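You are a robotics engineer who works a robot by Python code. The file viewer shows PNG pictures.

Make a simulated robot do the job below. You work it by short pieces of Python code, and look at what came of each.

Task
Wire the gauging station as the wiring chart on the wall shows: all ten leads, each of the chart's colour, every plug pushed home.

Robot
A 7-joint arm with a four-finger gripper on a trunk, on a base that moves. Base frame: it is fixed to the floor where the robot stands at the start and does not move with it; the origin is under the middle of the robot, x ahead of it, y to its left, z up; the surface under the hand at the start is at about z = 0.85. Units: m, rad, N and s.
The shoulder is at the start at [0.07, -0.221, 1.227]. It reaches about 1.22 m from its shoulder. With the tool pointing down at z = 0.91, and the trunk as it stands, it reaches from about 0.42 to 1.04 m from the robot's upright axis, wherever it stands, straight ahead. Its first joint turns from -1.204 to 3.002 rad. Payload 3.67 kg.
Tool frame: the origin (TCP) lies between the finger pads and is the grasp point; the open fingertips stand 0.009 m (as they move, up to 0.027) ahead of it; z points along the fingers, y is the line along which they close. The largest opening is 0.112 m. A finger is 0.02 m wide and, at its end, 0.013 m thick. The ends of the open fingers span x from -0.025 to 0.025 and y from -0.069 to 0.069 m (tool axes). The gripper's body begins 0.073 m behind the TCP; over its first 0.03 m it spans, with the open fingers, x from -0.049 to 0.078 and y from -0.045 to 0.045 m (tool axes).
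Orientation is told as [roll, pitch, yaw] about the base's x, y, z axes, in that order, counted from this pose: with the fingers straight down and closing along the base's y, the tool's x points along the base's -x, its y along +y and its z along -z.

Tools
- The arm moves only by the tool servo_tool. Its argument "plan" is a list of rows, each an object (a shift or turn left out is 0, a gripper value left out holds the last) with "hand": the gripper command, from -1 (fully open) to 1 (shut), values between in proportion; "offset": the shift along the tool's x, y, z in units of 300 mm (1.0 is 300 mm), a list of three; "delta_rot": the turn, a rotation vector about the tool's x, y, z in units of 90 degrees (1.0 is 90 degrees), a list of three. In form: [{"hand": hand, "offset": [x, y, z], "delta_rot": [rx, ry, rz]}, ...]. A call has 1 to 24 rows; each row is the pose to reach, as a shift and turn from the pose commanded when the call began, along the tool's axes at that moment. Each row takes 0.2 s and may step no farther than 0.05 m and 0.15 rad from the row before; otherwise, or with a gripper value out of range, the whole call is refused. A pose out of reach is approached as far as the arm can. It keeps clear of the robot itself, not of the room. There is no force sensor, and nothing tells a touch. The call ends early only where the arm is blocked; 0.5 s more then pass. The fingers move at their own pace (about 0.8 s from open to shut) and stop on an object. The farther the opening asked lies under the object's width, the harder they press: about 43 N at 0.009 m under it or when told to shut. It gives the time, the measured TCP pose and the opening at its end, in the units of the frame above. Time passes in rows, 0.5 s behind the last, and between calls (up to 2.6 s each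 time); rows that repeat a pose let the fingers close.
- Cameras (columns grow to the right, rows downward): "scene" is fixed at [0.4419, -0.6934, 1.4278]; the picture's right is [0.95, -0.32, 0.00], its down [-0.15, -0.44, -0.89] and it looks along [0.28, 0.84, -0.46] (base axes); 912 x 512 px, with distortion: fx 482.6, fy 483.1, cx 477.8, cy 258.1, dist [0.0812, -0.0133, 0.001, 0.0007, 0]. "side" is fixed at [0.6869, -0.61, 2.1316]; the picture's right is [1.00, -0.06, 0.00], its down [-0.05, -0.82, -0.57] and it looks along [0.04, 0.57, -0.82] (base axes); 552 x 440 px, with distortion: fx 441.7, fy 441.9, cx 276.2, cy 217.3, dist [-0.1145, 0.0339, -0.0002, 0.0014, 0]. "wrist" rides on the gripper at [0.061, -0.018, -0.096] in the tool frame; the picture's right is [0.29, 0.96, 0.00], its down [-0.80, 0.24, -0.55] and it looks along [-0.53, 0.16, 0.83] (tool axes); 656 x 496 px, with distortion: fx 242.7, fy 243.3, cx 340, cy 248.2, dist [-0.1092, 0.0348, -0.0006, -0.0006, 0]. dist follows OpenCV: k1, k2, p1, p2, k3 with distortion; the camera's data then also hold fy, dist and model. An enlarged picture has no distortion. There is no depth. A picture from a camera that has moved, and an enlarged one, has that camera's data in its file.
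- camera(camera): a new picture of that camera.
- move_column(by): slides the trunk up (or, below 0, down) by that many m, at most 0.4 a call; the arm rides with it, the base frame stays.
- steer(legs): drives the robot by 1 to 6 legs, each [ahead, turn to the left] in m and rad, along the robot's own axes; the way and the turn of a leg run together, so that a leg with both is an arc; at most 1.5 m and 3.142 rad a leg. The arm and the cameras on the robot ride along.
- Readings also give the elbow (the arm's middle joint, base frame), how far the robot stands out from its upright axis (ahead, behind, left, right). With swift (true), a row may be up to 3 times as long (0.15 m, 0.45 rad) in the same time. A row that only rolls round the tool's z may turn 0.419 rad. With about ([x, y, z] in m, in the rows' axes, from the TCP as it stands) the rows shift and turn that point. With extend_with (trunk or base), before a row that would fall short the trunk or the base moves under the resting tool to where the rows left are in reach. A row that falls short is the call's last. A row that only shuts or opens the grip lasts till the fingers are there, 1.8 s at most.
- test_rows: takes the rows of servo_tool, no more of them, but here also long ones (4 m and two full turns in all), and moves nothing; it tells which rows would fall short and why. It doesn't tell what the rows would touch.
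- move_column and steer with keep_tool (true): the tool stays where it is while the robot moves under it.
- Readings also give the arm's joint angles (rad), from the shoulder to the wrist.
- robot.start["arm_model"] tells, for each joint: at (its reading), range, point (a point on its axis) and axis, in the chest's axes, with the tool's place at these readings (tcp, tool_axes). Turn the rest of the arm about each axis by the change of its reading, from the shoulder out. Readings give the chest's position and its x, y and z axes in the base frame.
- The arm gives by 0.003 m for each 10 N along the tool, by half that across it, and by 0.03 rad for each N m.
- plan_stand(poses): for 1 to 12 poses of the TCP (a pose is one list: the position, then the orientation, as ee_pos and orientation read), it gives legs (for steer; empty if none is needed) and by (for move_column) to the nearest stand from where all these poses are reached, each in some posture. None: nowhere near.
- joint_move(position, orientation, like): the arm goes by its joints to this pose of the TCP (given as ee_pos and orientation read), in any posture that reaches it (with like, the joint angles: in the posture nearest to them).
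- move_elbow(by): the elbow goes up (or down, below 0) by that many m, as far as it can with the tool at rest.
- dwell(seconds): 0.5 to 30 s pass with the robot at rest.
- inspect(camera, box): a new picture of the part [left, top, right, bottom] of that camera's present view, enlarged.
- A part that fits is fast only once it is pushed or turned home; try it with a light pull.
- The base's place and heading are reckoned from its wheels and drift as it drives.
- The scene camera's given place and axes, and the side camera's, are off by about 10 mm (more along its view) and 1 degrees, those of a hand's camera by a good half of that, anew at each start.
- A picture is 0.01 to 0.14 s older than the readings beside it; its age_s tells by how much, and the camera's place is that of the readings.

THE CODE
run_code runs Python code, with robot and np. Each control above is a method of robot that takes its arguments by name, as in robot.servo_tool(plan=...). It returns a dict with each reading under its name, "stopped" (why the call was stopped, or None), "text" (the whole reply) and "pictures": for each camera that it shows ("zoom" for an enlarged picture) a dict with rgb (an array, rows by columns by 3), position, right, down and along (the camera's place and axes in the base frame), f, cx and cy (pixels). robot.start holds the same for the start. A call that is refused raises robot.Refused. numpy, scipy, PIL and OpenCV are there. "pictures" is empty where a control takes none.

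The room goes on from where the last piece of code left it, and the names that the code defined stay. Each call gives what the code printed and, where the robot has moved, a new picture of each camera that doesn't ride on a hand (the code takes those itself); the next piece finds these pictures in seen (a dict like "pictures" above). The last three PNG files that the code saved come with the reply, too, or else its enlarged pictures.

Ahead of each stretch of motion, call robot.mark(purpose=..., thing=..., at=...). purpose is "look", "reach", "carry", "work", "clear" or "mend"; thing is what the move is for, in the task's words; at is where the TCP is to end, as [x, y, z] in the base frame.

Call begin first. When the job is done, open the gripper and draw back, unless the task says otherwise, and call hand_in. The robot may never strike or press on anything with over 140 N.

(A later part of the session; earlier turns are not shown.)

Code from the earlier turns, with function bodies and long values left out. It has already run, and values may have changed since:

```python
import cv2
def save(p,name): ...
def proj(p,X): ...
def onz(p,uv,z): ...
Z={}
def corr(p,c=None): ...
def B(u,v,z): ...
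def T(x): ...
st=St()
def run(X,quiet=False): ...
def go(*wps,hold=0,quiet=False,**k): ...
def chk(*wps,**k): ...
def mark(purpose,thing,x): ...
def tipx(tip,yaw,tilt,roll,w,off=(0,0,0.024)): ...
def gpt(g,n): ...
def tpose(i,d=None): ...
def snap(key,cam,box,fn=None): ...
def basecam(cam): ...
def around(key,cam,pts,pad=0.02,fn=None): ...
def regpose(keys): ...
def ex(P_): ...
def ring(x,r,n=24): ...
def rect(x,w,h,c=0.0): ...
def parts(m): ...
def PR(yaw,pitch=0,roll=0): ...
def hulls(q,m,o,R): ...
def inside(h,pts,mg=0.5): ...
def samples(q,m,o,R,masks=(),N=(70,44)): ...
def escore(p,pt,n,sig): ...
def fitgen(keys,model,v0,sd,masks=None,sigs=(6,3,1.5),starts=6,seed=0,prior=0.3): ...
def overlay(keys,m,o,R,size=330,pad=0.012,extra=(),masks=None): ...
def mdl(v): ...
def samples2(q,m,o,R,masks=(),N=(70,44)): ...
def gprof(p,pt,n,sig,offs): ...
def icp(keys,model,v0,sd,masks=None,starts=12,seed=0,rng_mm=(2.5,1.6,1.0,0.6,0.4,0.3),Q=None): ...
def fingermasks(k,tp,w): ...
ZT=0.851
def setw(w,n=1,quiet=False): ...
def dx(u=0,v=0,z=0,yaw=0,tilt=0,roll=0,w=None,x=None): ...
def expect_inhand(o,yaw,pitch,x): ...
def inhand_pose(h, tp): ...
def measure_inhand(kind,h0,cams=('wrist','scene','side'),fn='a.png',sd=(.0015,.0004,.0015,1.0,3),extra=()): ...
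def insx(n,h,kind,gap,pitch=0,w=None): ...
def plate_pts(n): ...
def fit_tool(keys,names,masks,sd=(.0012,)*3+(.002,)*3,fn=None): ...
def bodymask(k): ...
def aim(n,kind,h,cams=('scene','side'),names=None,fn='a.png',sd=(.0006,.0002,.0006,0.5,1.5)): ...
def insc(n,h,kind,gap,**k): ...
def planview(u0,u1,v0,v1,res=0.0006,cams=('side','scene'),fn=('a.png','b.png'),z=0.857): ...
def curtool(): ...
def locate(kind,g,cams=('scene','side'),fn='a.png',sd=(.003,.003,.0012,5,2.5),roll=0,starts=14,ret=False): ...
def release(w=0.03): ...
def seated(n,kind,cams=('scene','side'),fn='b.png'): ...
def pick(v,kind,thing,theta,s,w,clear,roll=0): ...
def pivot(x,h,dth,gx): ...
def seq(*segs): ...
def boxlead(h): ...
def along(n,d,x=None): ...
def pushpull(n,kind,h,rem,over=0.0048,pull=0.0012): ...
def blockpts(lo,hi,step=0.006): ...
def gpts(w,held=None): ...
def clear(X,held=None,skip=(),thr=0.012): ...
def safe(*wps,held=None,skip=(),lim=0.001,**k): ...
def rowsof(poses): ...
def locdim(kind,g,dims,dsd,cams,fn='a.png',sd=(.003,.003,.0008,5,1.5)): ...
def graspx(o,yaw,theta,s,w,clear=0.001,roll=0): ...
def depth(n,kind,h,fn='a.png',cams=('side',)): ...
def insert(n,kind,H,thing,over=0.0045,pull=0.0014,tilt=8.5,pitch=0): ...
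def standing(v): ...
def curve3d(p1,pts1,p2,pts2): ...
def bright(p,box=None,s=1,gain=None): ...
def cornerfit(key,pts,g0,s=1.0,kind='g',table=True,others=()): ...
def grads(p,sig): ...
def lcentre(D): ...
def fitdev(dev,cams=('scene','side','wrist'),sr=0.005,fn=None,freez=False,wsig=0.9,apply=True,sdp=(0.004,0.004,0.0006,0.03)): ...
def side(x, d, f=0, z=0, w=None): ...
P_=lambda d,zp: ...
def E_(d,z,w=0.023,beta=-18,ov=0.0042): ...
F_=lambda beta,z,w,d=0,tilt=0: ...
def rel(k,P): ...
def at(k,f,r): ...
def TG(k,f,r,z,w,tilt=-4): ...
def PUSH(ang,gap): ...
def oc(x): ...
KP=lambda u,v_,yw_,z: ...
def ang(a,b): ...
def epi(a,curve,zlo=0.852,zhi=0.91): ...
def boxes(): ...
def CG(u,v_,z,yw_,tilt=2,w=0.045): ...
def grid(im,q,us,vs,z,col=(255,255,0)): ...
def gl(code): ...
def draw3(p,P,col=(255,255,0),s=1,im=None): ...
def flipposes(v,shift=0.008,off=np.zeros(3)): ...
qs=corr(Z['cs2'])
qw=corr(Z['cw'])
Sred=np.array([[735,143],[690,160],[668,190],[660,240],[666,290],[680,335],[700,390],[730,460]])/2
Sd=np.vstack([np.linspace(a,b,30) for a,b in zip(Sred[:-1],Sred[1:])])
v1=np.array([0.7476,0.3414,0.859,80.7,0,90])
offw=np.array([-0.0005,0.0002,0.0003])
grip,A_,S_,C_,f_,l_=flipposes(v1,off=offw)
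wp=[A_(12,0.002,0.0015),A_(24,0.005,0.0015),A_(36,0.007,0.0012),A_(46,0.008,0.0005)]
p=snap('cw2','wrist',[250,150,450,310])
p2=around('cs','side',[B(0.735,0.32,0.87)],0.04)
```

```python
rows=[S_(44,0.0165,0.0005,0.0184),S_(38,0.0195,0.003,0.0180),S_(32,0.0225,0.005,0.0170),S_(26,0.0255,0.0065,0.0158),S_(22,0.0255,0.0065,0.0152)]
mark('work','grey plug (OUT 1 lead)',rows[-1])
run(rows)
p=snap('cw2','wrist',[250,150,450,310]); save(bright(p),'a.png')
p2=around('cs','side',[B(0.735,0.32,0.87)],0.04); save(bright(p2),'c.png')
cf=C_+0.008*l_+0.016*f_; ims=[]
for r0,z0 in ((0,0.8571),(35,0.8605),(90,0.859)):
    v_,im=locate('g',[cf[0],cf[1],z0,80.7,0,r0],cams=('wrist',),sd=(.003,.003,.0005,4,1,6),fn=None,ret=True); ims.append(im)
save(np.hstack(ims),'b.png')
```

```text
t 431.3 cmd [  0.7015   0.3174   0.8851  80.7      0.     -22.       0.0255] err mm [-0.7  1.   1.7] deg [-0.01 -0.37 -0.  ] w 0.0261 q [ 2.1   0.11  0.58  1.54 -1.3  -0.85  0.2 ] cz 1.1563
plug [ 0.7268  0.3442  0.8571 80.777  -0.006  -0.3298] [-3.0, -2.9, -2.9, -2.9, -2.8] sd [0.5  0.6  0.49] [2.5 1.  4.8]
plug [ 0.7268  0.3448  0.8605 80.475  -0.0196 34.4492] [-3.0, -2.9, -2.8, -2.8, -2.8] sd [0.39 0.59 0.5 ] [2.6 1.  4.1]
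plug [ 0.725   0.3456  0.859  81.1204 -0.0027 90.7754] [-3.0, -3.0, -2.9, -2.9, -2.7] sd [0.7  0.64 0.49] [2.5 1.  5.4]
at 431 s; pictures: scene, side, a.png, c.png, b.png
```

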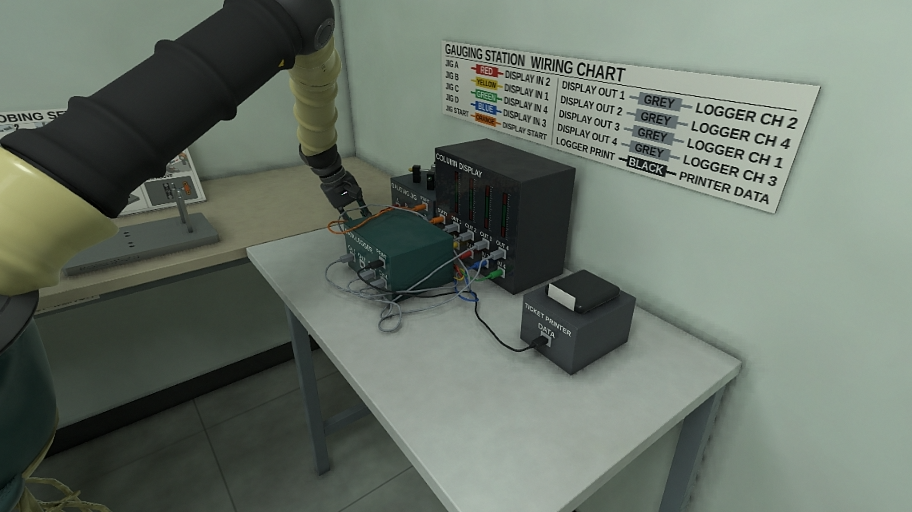

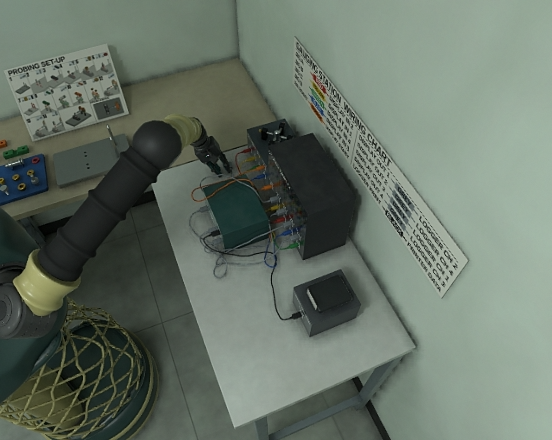

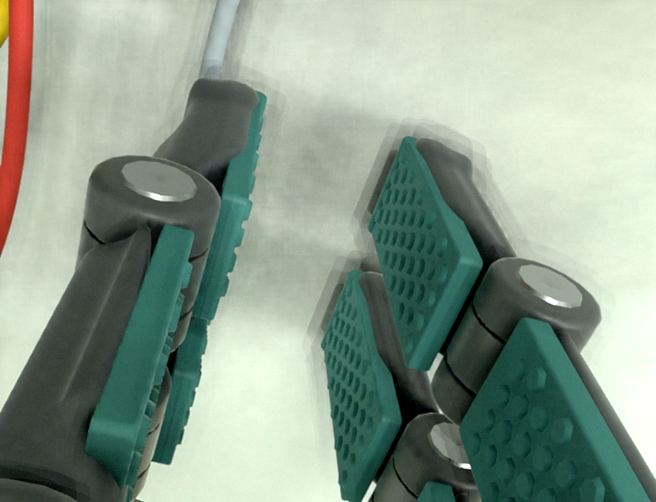

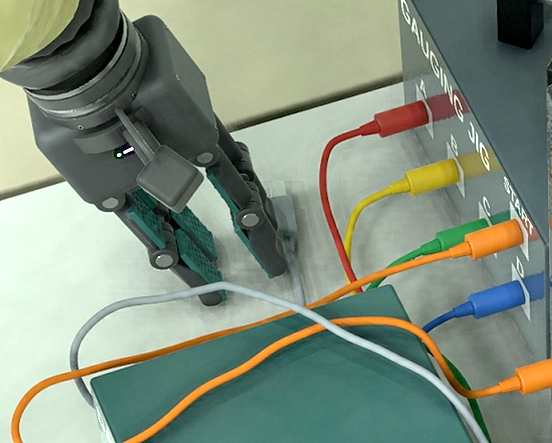

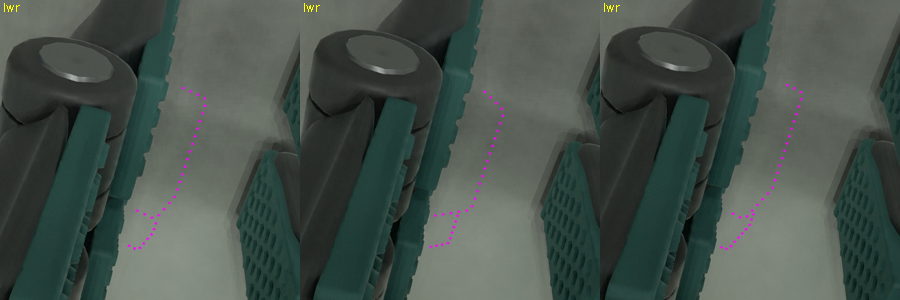

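```python
q=corr(Z['cs']); a_=T(onz(q,np.array([284,203]),0.858)); print(a_); ims=[]
for r0,z0 in ((0,0.8571),(45,0.861),(90,0.859),(135,0.861)):
    v_,im=locate('g',[a_[0],a_[1],z0,80.7,0,r0],cams=('side',),sd=(.003,.003,.0005,4,1,8),fn=None,ret=True); ims.append(im)
save(np.hstack(ims),'b.png')
uv=proj(corr(Z['lsi']),B(a_[0],a_[1]-0.012,0.858)).astype(int); save(bright(Z['lsi'],[uv[0]-80,uv[1]-80,uv[0]+80,uv[1]+90],5),'a.png'); print(T(B(*C_)))
```

```text
[0.7461 0.3474 0.858 ]
plug [ 0.7425  0.3503  0.8571 78.8017  0.0609  1.2265] [-19.7, -19.7, -19.7, -19.6, -16.9] sd [0.42 0.58 0.49] [0.9 0.9 3.7]
plug [ 0.7441  0.346   0.8609 79.5817 -0.0671 41.3286] [-16.5, -16.4, -16.3, -16.2, -15.8] sd [0.33 0.57 0.49] [0.8 0.9 2.6]
plug [ 0.7438  0.3468  0.859  78.0893  0.099  88.848 ] [-23.7, -23.6, -23.6, -23.6, -23.4] sd [0.26 0.54 0.49] [0.8 0.9 2.6]
plug [  0.7408   0.3472   0.861   76.8296   0.0541 135.6886] [-16.7, -16.6, -14.7, -14.5, -14.5] sd [0.34 0.62 0.49] [0.7 0.9 3.7]
[0.7316 0.3277 0.8507]
at 431 s; pictures: b.png, a.png
```

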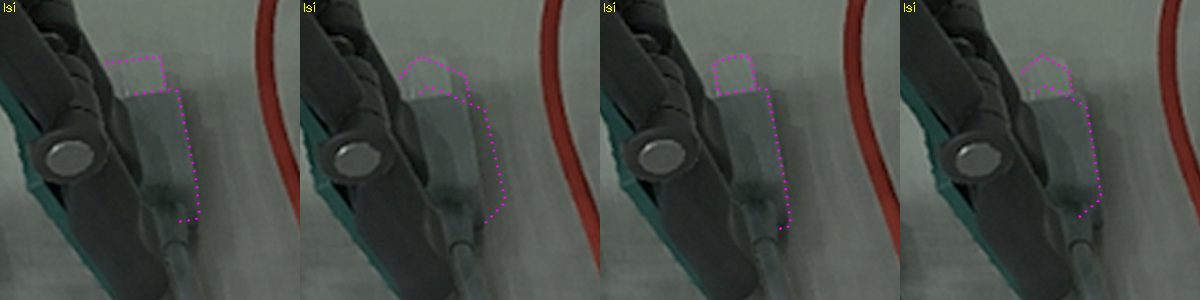

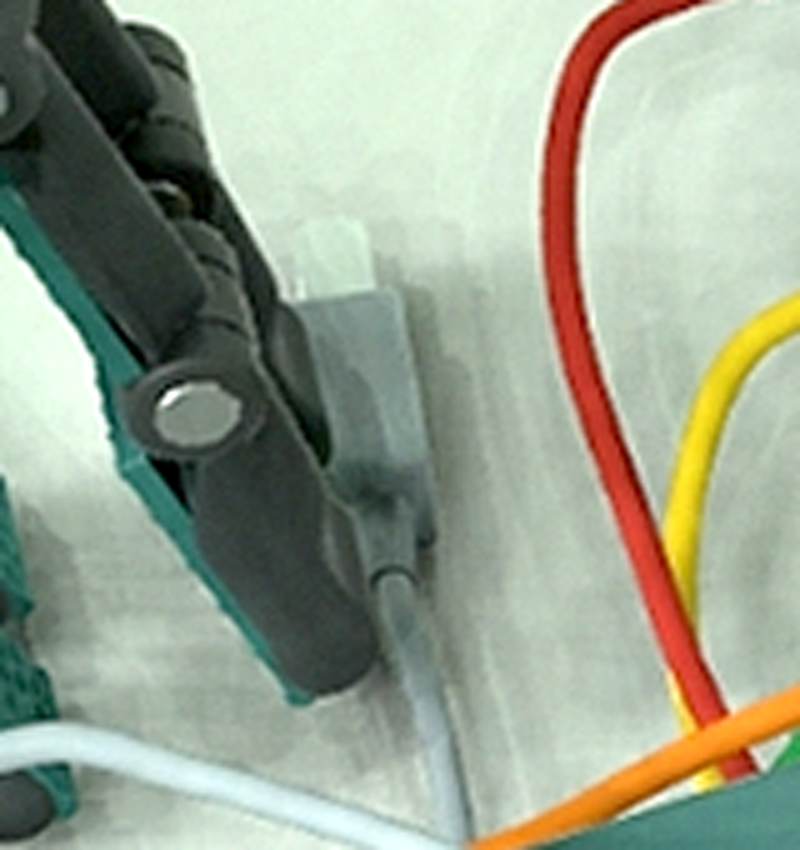

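```python
vs6=np.array([0.7438,0.3468,0.859,78.1,0,90]); yw=np.float64(78.1); a=np.radians(yw); ff=np.array([np.cos(a),np.sin(a),0]); rr=np.array([np.sin(a),-np.cos(a),0]); off0=np.array([-0.0006,0.0004,0.0003])
e0=E_(0,0.0215); print(e0, chk(dx(z=0.007),e0,E_(0.013,0.012)))
mark('mend','grey plug (OUT 1 lead)',e0)
go(dx(z=0.009),e0,v=0.008,blend=0.004,ramp=1.5)
ims=[]
for cams in (('side',),('wrist',),('wrist','side')):
    v_,im=locate('g',vs6,cams=cams,sd=(.002,.002,.0003,3,0.7,2),fn=None,ret=True); ims.append(im)
save(np.hstack(ims),'b.png'); print(st.off)
p=snap('cw2','wrist',[250,150,450,310]); save(bright(p),'a.png')
p2=around('cs','side',[B(0.735,0.32,0.87)],0.04); save(bright(p2),'c.png')
```

```text
[  0.7209   0.3176   0.8933  78.1      0.     -18.       0.023 ] every row is in reach
t 432.7 cmd [  0.7209   0.3176   0.8933  78.1      0.     -18.       0.023 ] err mm [-0.   0.7 -0.7] deg [-0.04 -0.3   0.24] w 0.0228 q [ 2.07  0.15  0.63  1.45 -1.21 -0.92  0.1 ] cz 1.1553
Traceback (most recent call last):
  File "code236", line 8, in <module>
    v_,im=locate('g',vs6,cams=cams,sd=(.002,.002,.0003,3,0.7,2),fn=None,ret=True); ims.append(im)
          ~~~~~~^^^^^^^^^^^^^^^^^^^^^^^^^^^^^^^^^^^^^^^^^^^^^^^^^^^^^^^^^^^^^^^^^
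  File "code38", line 8, in locate
    v,sc,s=icp(keys,f,g,sd,MK,starts=starts,rng_mm=(3.5,2.5,1.6,1.0,0.6,0.4,0.3)); print('plug',v,sc,'sd',np.round(s[:3]*1e3,2),np.round(s[3:],1))
           ~~~^^^^^^^^^^^^^^^^^^^^^^^^^^^^^^^^^^^^^^^^^^^^^^^^^^^^^^^^^^^^^^^^^^^
  File "code31", line 28, in icp
    w0=np.concatenate([d[4] for d in data]); e=sup(z,data); J=np.array([(sup(z+0.02*d,data)-e)/0.02 for d in np.eye(len(z))]).T; dz=np.zeros(len(z))
ValueError: need at least one array to concatenate
at 433 s; pictures: scene, side, 1726_zoom.png, 1727_zoom.png
```

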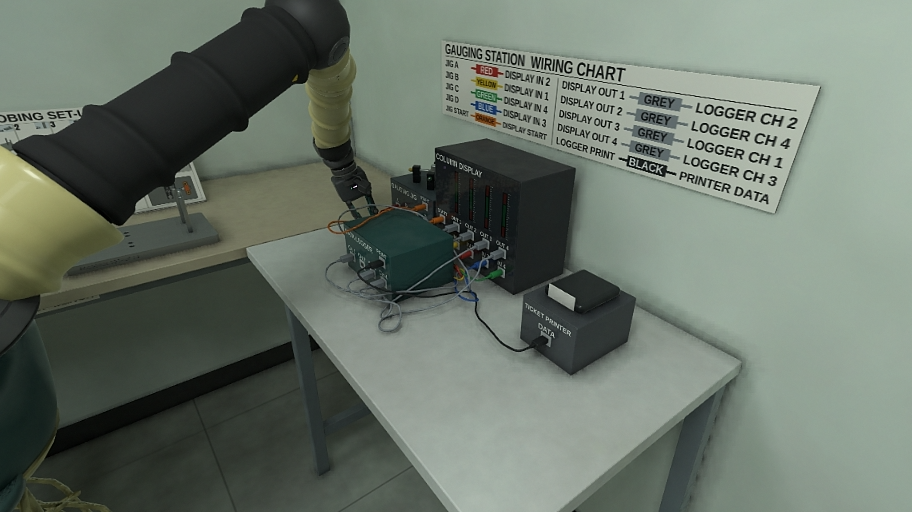

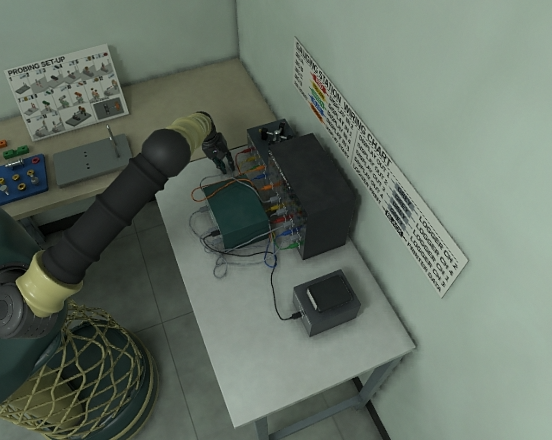

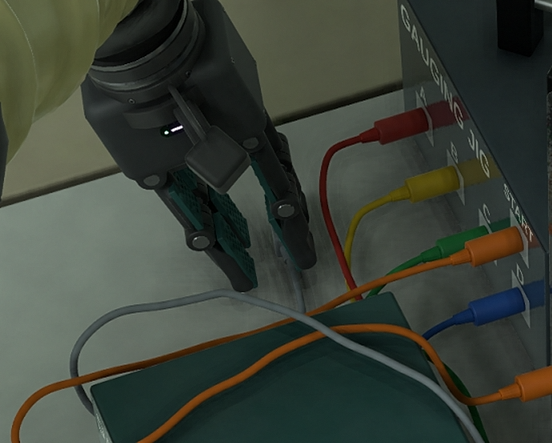

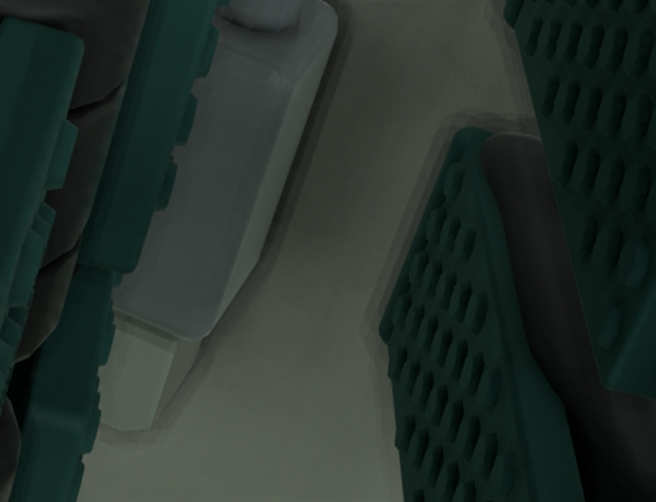

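```python
ims=[]
for r0,z0 in ((0,0.8571),(90,0.859)):
    v_,im=locate('g',[vs6[0],vs6[1],z0,78,0,r0],cams=('wrist',),sd=(.003,.003,.0002,4,0.5,3),fn=None,ret=True); ims.append(cv2.resize(bright(im),None,fx=2,fy=2))
save(np.hstack(ims),'b.png'); print(st.off); vstand=v_
p=snap('cw2','wrist',[270,180,400,300]); save(bright(p),'a.png')
```

```text
plug [ 0.7454  0.3483  0.8571 77.4209  0.0075  0.2569] [-16.2, -16.0, -16.0, -16.0, -16.0] sd [0.26 0.41 0.2 ] [1.7 0.5 2.6]
plug [ 0.743   0.3471  0.859  77.4459  0.0062 89.9818] [-19.4, -19.4, -19.4, -19.4, -19.3] sd [0.31 0.33 0.2 ] [1.5 0.5 2.3]
[-0.0003  0.0001 -0.0004]
at 433 s; pictures: b.png, a.png
```

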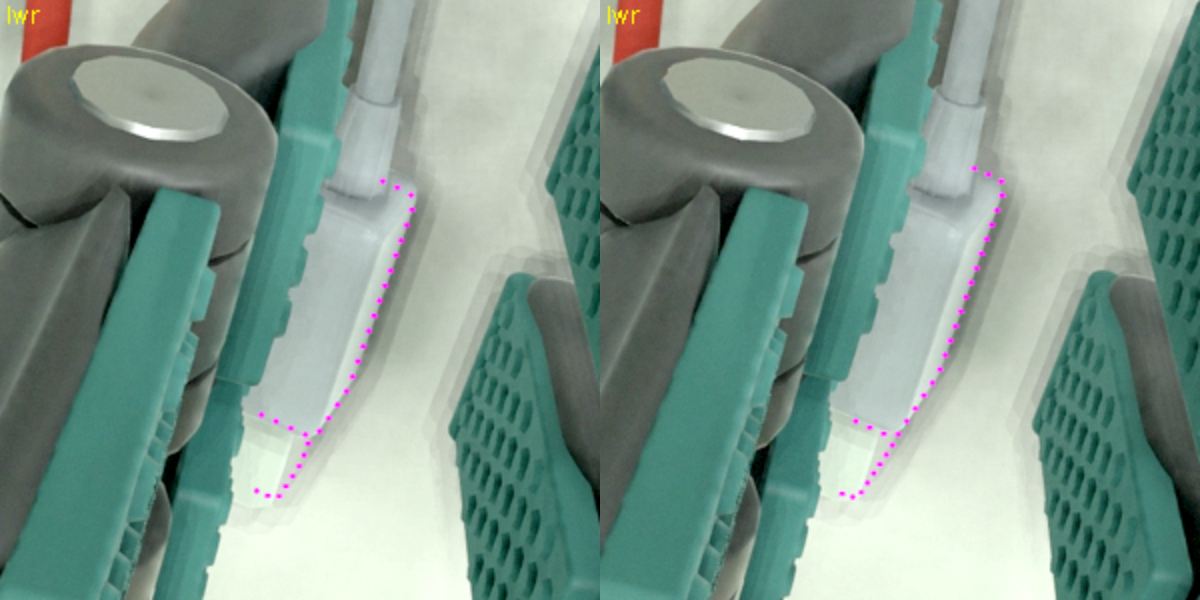

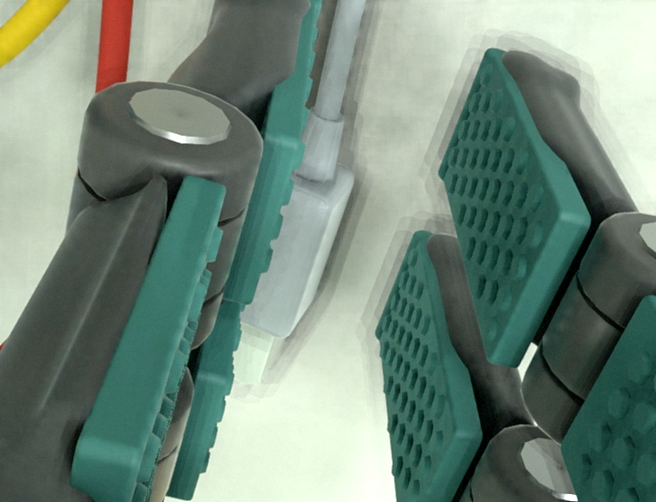

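```python
vs6=np.array([0.7432,0.347,0.859,78,0,90]); off0=np.array([-0.0004,0.0003,0.0002])
def arc(phi,press=0.0014):
    r_=np.hypot(0.016,0.0042); a0=np.arctan2(0.0042,0.016); t=np.radians(phi)-a0
    return E_(r_*np.sin(t)+0.0042,r_*np.cos(t)-press)
mark('work','grey plug (OUT 1 lead)',arc(55))
r_=run([E_(0,0.018),E_(0,0.0152),arc(0),arc(8),arc(17),arc(27),arc(36),arc(44)])
p=snap('cw2','wrist',[270,180,400,300]); save(bright(p),'a.png')
ims=[]
for ph in (0,40):
    c_=np.r_[vs6[:2],ZT]+0.0061*rr+0.01006*(np.sin(np.radians(ph-37.3))*rr+np.cos(np.radians(ph-37.3))*np.array([0,0,1]))
    v_,im=locate('g',[*c_,78,0,90+ph],cams=('wrist',),sd=(.002,.002,.0006,3,0.7,8),fn=None,ret=True); ims.append(cv2.resize(bright(im),None,fx=2,fy=2))
save(np.hstack(ims),'b.png')
```

```text
t 434.6 cmd [  0.7321   0.3154   0.8849  78.1      0.     -18.       0.023 ] err mm [-0.6 -1.  -0. ] deg [ 0.11 -0.24  0.07] w 0.0228 q [ 2.05  0.15  0.62  1.43 -1.2  -0.91  0.08] cz 1.1553
plug [ 0.7439  0.347   0.859  77.2618  0.0244 92.3531] [-42.5, -42.5, -42.4, -42.3, -38.5] sd [0.21 0.44 0.56] [0.5 0.7 1.2]
plug [  0.7459   0.3442   0.8609  77.0734   0.0792 132.0625] [-18.2, -16.8, -15.8, -15.8, -15.7] sd [0.21 0.46 0.57] [1.4 0.7 2.8]
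at 435 s; pictures: scene, side, a.png, b.png
```

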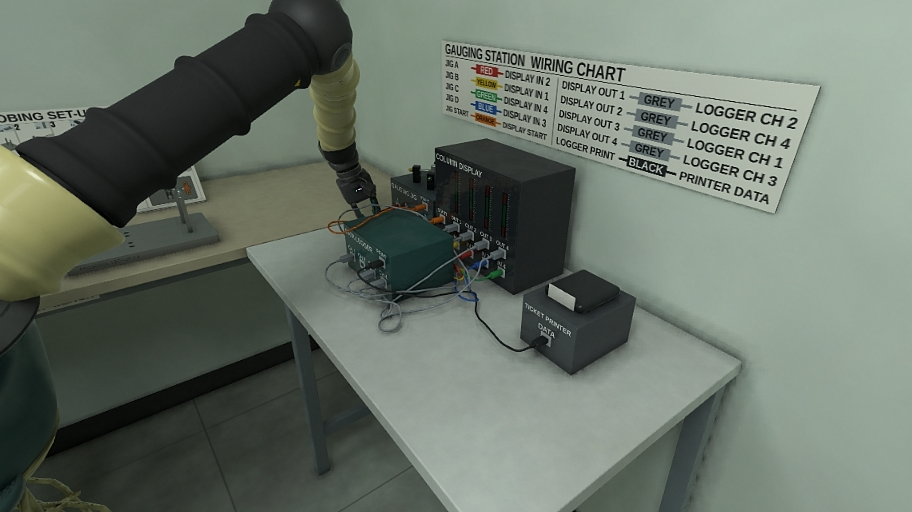

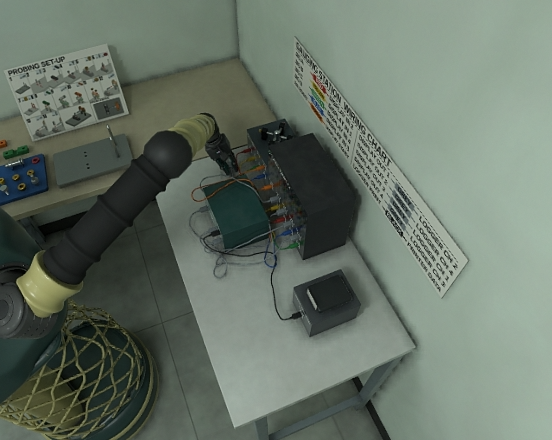

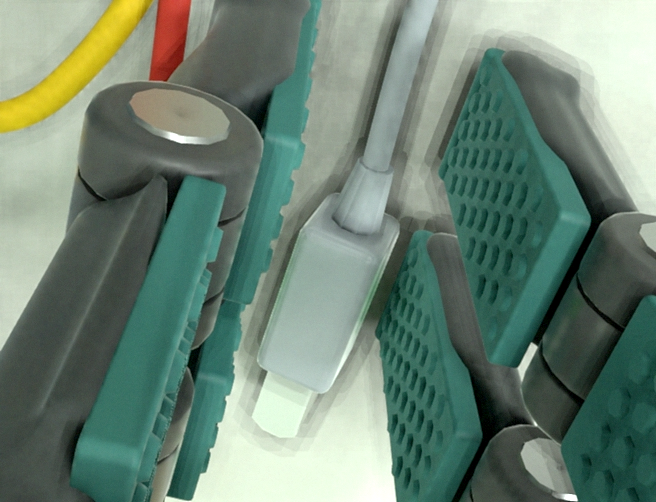

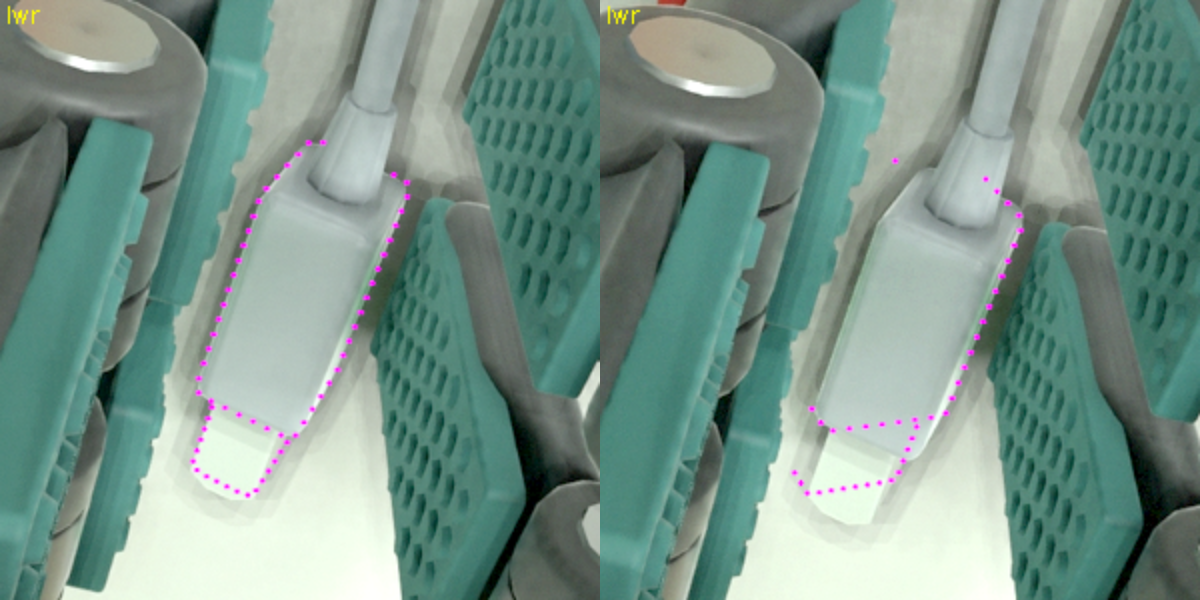

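```python
vs6=np.array([0.7437,0.347,0.859,77.5,0,90])
mark('mend','grey plug (OUT 1 lead)',E_(0,0.013))
run([E_(0.011,0.0175),E_(0.006,0.0195),E_(0.0,0.0195),E_(0,0.018),E_(0,0.0155),E_(0,0.013),E_(0,0.013)])
p=snap('cw2','wrist',[270,180,400,300]); save(bright(p),'a.png'); print(T(curtool()[0]-st.p))
```

```text
t 436.1 cmd [  0.7206   0.3179   0.8849  78.1      0.     -18.       0.023 ] err mm [-1.5 -0.   1.3] deg [-0.04 -0.12 -0.22] w 0.023 q [ 2.06  0.15  0.63  1.45 -1.22 -0.91  0.11] cz 1.1574
[-0.0008  0.0003  0.0013]
at 436 s; pictures: scene, side, a.png
```

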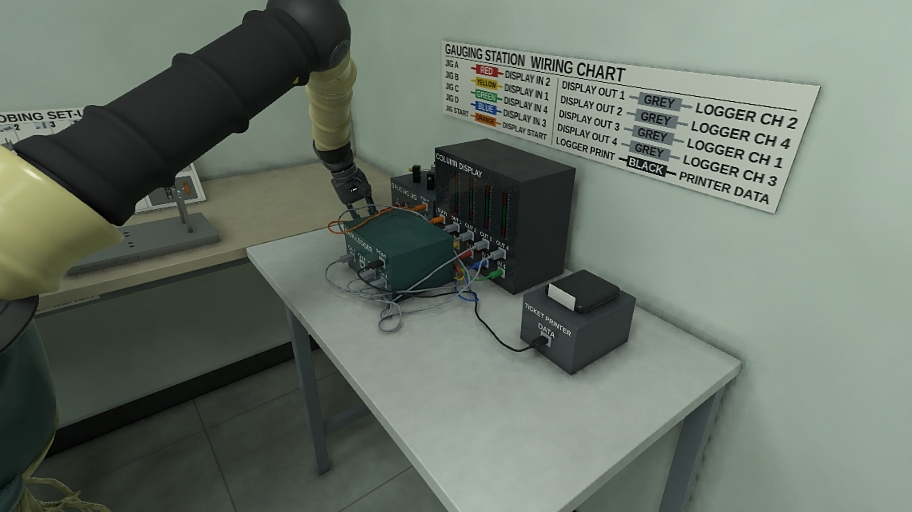

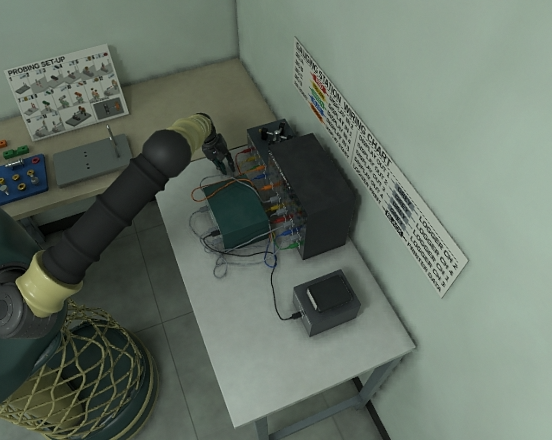

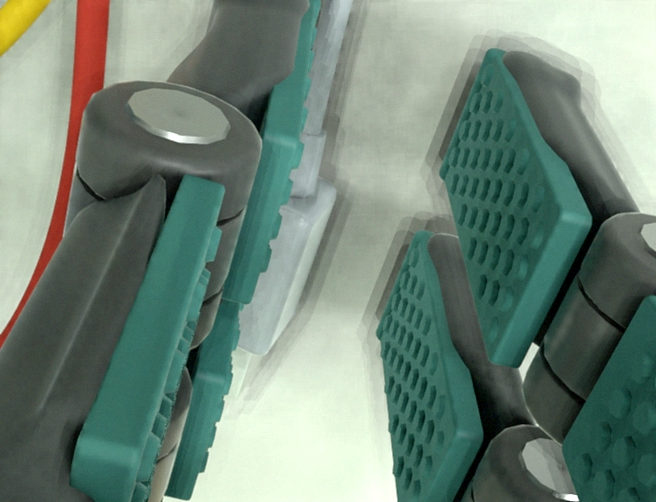

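```python
mark('work','grey plug (OUT 1 lead)',arc(45,0.0036))
r_=run([arc(ph,0.0036) for ph in (0,6,14,22,30,37,43,47)])
p=snap('cw2','wrist',[270,180,400,300]); save(bright(p),'a.png')
ims=[]
for ph in (0,45):
    c_=np.r_[vs6[:2],ZT]+0.0061*rr+0.01006*(np.sin(np.radians(ph-37.3))*rr+np.cos(np.radians(ph-37.3))*np.array([0,0,1]))
    v_,im=locate('g',[*c_,78,0,90+ph],cams=('wrist',),sd=(.002,.002,.0006,3,0.7,8),fn=None,ret=True); ims.append(cv2.resize(bright(im),None,fx=2,fy=2))
save(np.hstack(ims),'b.png')
```

```text
t 438.3 cmd [  0.7334   0.3152   0.8823  78.1      0.     -18.       0.023 ] err mm [1.1 0.9 0.3] deg [-0.04 -0.3   0.07] w 0.0227 q [ 2.04  0.16  0.62  1.42 -1.21 -0.91  0.08] cz 1.1573
plug [ 0.7438  0.3502  0.8592 77.7948 -0.0317 92.3014] [-31.7, -31.6, -31.6, -31.6, -31.6] sd [0.22 0.48 0.57] [0.5 0.7 1.4]
plug [  0.746    0.3471   0.861   77.7816  -0.0127 134.1735] [-8.9, -7.4, -7.1, -6.2, -5.5] sd [0.24 0.48 0.57] [1.5 0.7 2.8]
at 439 s; pictures: scene, side, a.png, b.png
```

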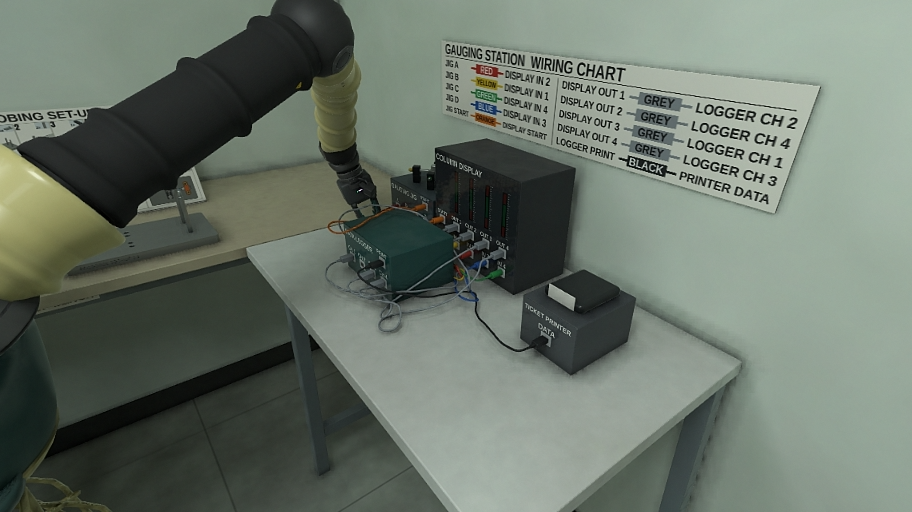

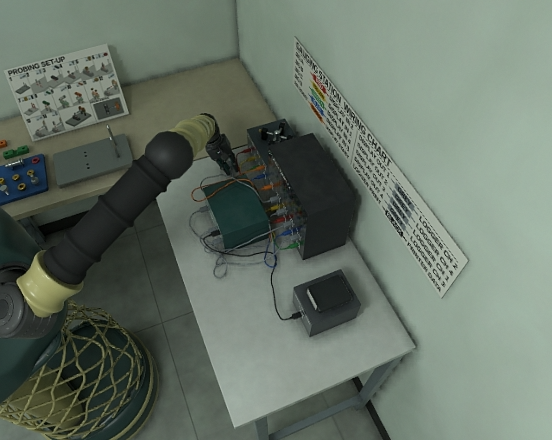

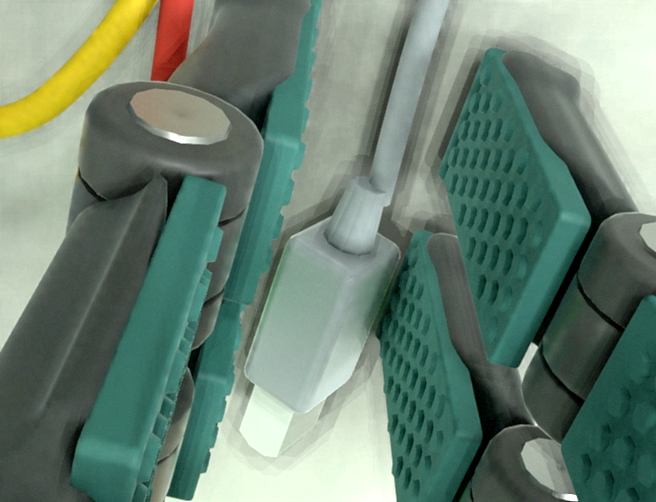

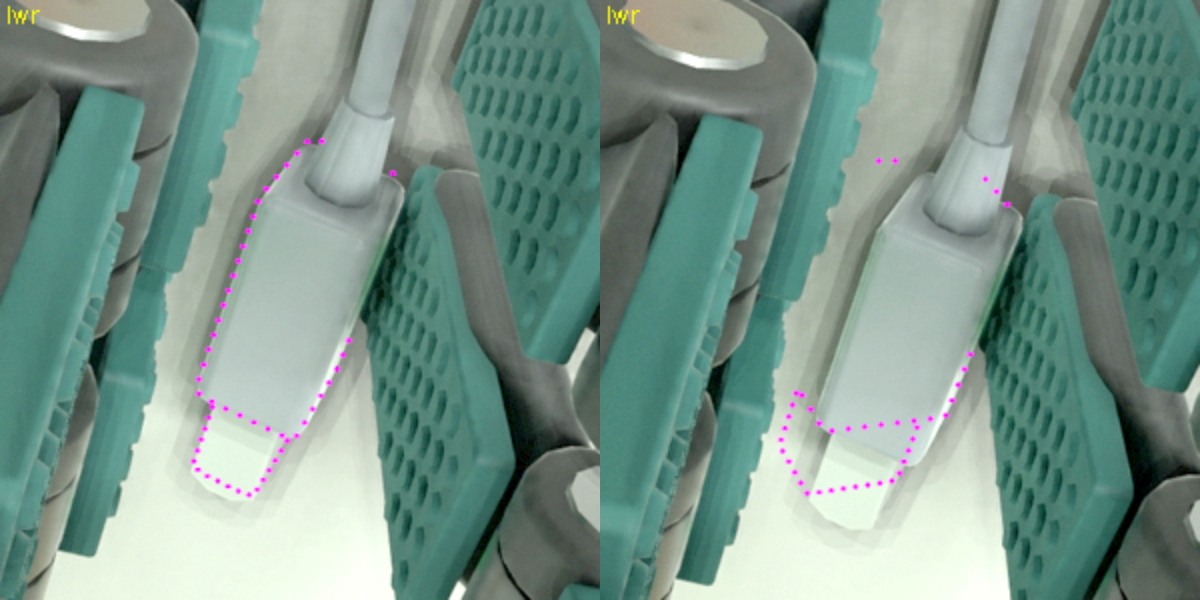

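```python
p=snap('cw3','wrist',[300,180,400,280]); q=corr(p); tp=curtool(); im=bright(p,s=2); w_=st.last['width']; print(w_)
def tpt(x,y,z): return tp[0]+tp[1]@np.array([x,y,z])
for sy in (1,-1):
  for x_ in (0.025,0.005,-0.005,-0.025):
    for z_,col in ((0.0259,(255,0,0)),(0.0239,(255,255,0))):
        uv=proj(q,tpt(x_,sy*w_/2,z_))*2; cv2.circle(im,(int(uv[0]),int(uv[1])),3,col,-1)
save(im,'a.png')
p2=around('cs','side',[B(0.735,0.31,0.865)],0.02); q2=corr(p2); im=bright(p2,s=2)
for sy in (1,-1):
  for x_ in (0.025,):
    for z_,col in ((0.0259,(255,0,0)),(0.0239,(255,255,0))):
        uv=proj(q2,tpt(x_,sy*w_/2,z_))*2; cv2.circle(im,(int(uv[0]),int(uv[1])),2,col,-1)
save(im[250:650,350:750].repeat(2,0).repeat(2,1),'b.png')
print(T(tpt(-0.015,-w_/2,0.0259)),T(tpt(-0.015,w_/2,0.0259)))
```

```text
0.0227
[0.7549 0.3266 0.8613] [0.7337 0.331  0.8543]
at 439 s; pictures: a.png, b.png
```

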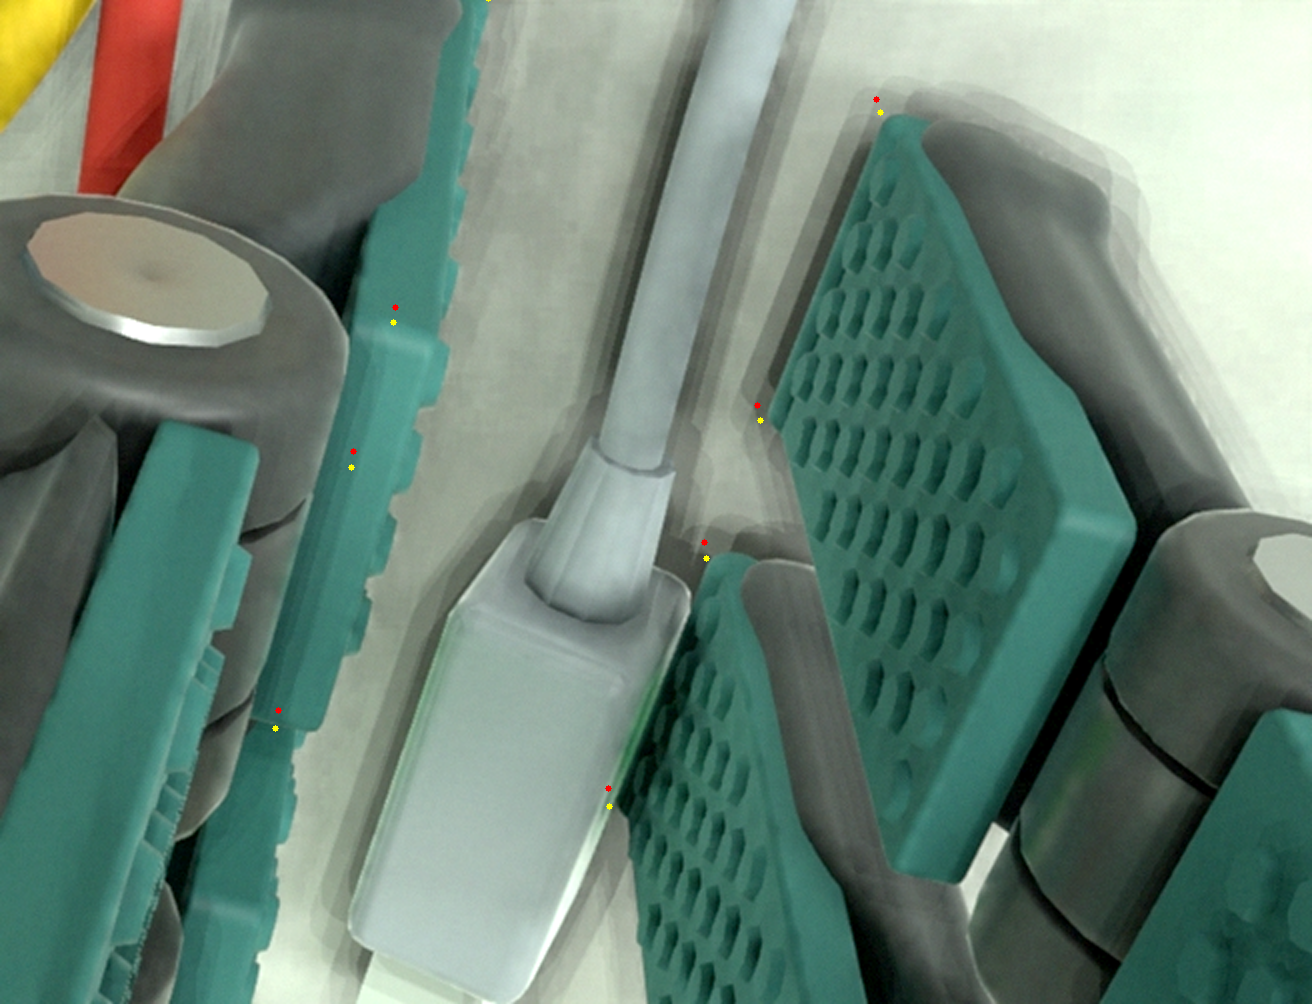

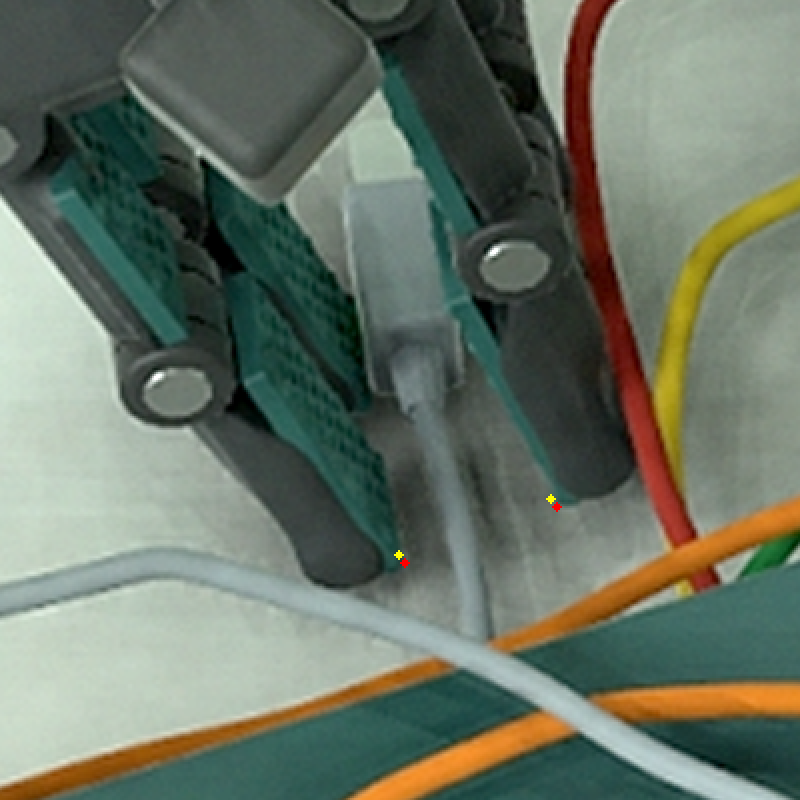

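```python
vs6=np.array([0.7438,0.3500,0.859,77.8,0,90]); off0=np.array([-0.0002,0.0003,0.0002]); OV=0.0048
def Q_(d,z,w=0.0195,beta=-26):
    tip=np.r_[vs6[:2],ZT]-0.018*ff+(0.0061-OV+d)*rr+[0,0,z]-off0
    return tipx(tip,yw,0,beta,w,off=(-0.015,-w/2-0.001,0.024))
def arc(phi,press=0.002,**k):
    r_=np.hypot(0.016,OV); t=np.radians(phi)-np.arctan2(OV,0.016)
    return Q_(r_*np.sin(t)+OV,r_*np.cos(t)-press,**k)
mark('mend','grey plug (OUT 1 lead)',arc(46))
rows=[dx(z=0.005),dx(z=0.010,u=-0.002),Q_(0.004,0.022,0.0195,-23),Q_(0,0.021),Q_(0,0.018),Q_(0,0.015),arc(0),arc(0),arc(7),arc(15),arc(23),arc(31),arc(37),arc(41)]
print(chk(*rows)); run(rows)
p=snap('cw2','wrist',[270,180,400,300]); save(bright(p),'a.png')
ims=[]
for ph in (0,42):
    c_=np.r_[vs6[:2],ZT]+0.0061*rr+0.01006*(np.sin(np.radians(ph-37.3))*rr+np.cos(np.radians(ph-37.3))*np.array([0,0,1]))
    v_,im=locate('g',[*c_,78,0,90+ph],cams=('wrist',),sd=(.002,.002,.0006,3,0.7,8),fn=None,ret=True); ims.append(cv2.resize(bright(im),None,fx=2,fy=2))
save(np.hstack(ims),'b.png')
p2=around('cs','side',[B(0.74,0.32,0.865)],0.02); save(bright(p2,[150,100,400,320],3),'c.png')
```

```text
every row is in reach
t 441.7 cmd [  0.7301   0.3189   0.8809  78.1      0.     -26.       0.0195] err mm [ 1.1 -0.5  3.3] deg [-0.24  0.51 -0.36] w 0.0197 q [ 2.09  0.08  0.54  1.48 -1.34 -0.84  0.26] cz 1.1571
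plug [ 0.7444  0.3483  0.8589 79.7209  0.0248 93.3613] [-6.6, -6.2, -6.2, -6.0, -6.0] sd [0.39 0.49 0.57] [1.3 0.7 3.1]
plug [  0.7511   0.349    0.8611  78.1048  -0.0175 131.0387] [-21.2, -21.2, -21.2, -21.1, -21.1] sd [0.28 0.44 0.58] [1.4 0.7 2.8]
at 442 s; pictures: scene, side, a.png, b.png, c.png
```

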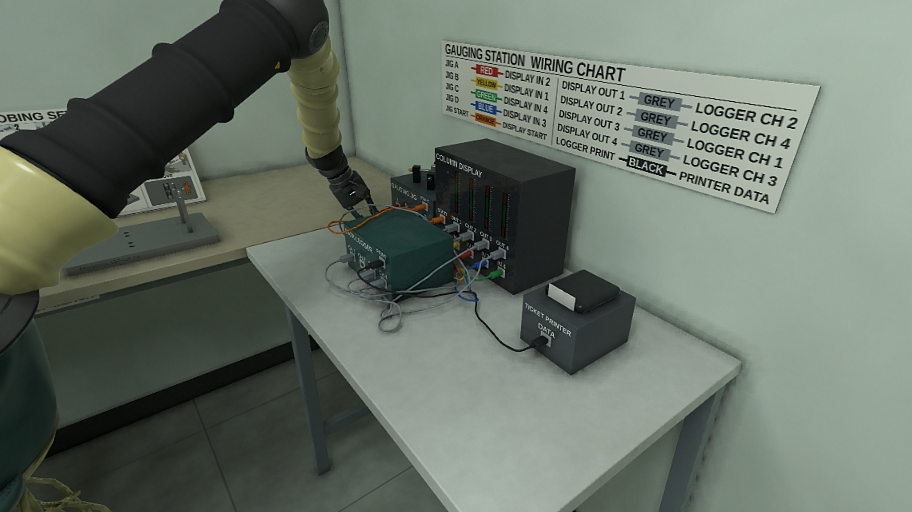

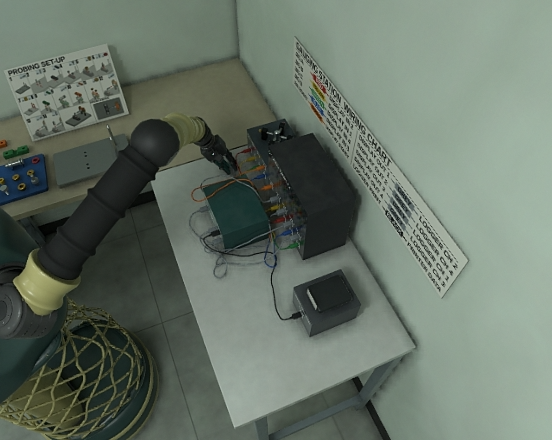

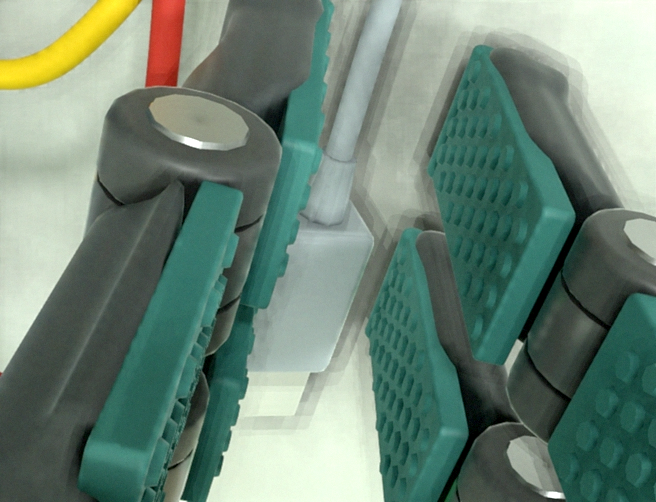

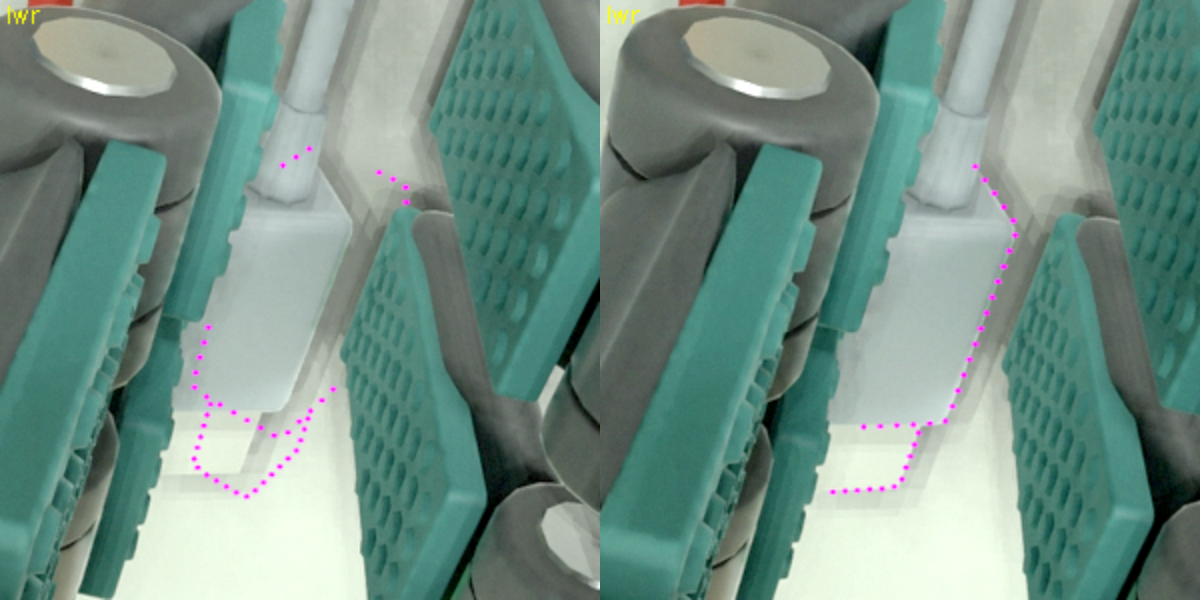

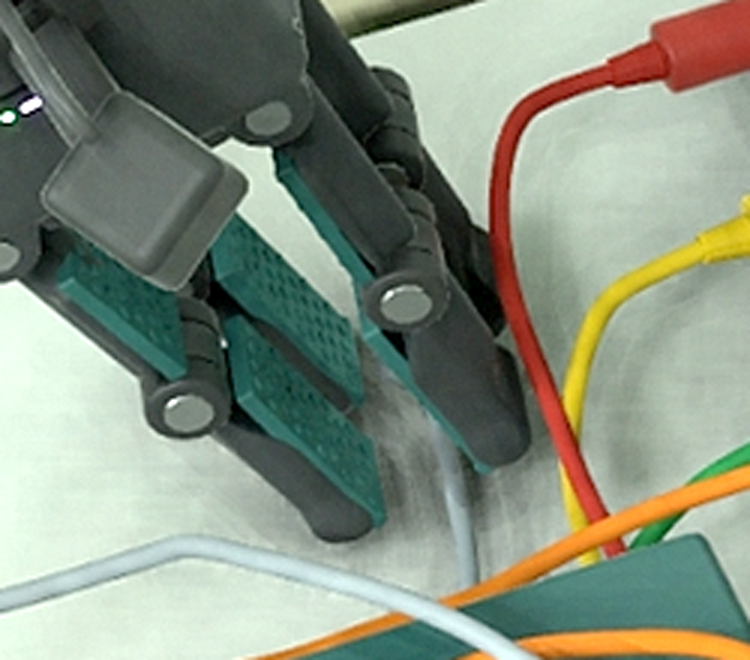

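```python
mark('work','grey plug (OUT 1 lead)',arc(52))
x_=arc(52,0.002); xs=x_.copy(); xs[6]=0.008
run([arc(46),x_,x_]); 
p=snap('cw2','wrist',[270,180,400,300]); save(bright(p),'c.png')
run([xs])
p=snap('cw2','wrist',[270,180,400,300]); save(bright(p),'a.png')
ims=[]
for ph in (50,64):
    c_=np.r_[vs6[:2],ZT]+0.0061*rr+0.01006*(np.sin(np.radians(ph-37.3))*rr+np.cos(np.radians(ph-37.3))*np.array([0,0,1]))
    v_,im=locate('g',[*c_,78,0,90+ph],cams=('wrist',),sd=(.002,.002,.001,3,0.7,8),fn=None,ret=True); ims.append(cv2.resize(bright(im),None,fx=2,fy=2))
save(np.hstack(ims),'b.png')
```

```text
t 442.4 cmd [  0.7329   0.3183   0.8793  78.1      0.     -26.       0.0195] err mm [-2.2  0.5  3.1] deg [-0.07  0.13 -0.18] w 0.0188 q [ 2.08  0.08  0.54  1.48 -1.33 -0.85  0.25] cz 1.157
t 443.1 cmd [  0.7329   0.3183   0.8793  78.1      0.     -26.       0.008 ] err mm [-1.9  0.4  3.3] deg [-0.19  0.13 -0.24] w 0.0171 q [ 2.09  0.08  0.54  1.48 -1.34 -0.84  0.26] cz 1.1571
plug [  0.7496   0.3499   0.8609  78.5296   0.0343 141.6974] [-14.9, -14.9, -14.9, -14.8, -14.8] sd [0.38 0.66 0.91] [1.3 0.7 3. ]
plug [  0.7498   0.3502   0.8599  79.5497   0.0367 149.3575] [-11.8, -10.7, -10.6, -9.8, -4.6] sd [0.39 0.7  0.91] [1.3 0.7 3.3]
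at 443 s; pictures: scene, side, c.png, a.png, b.png
```

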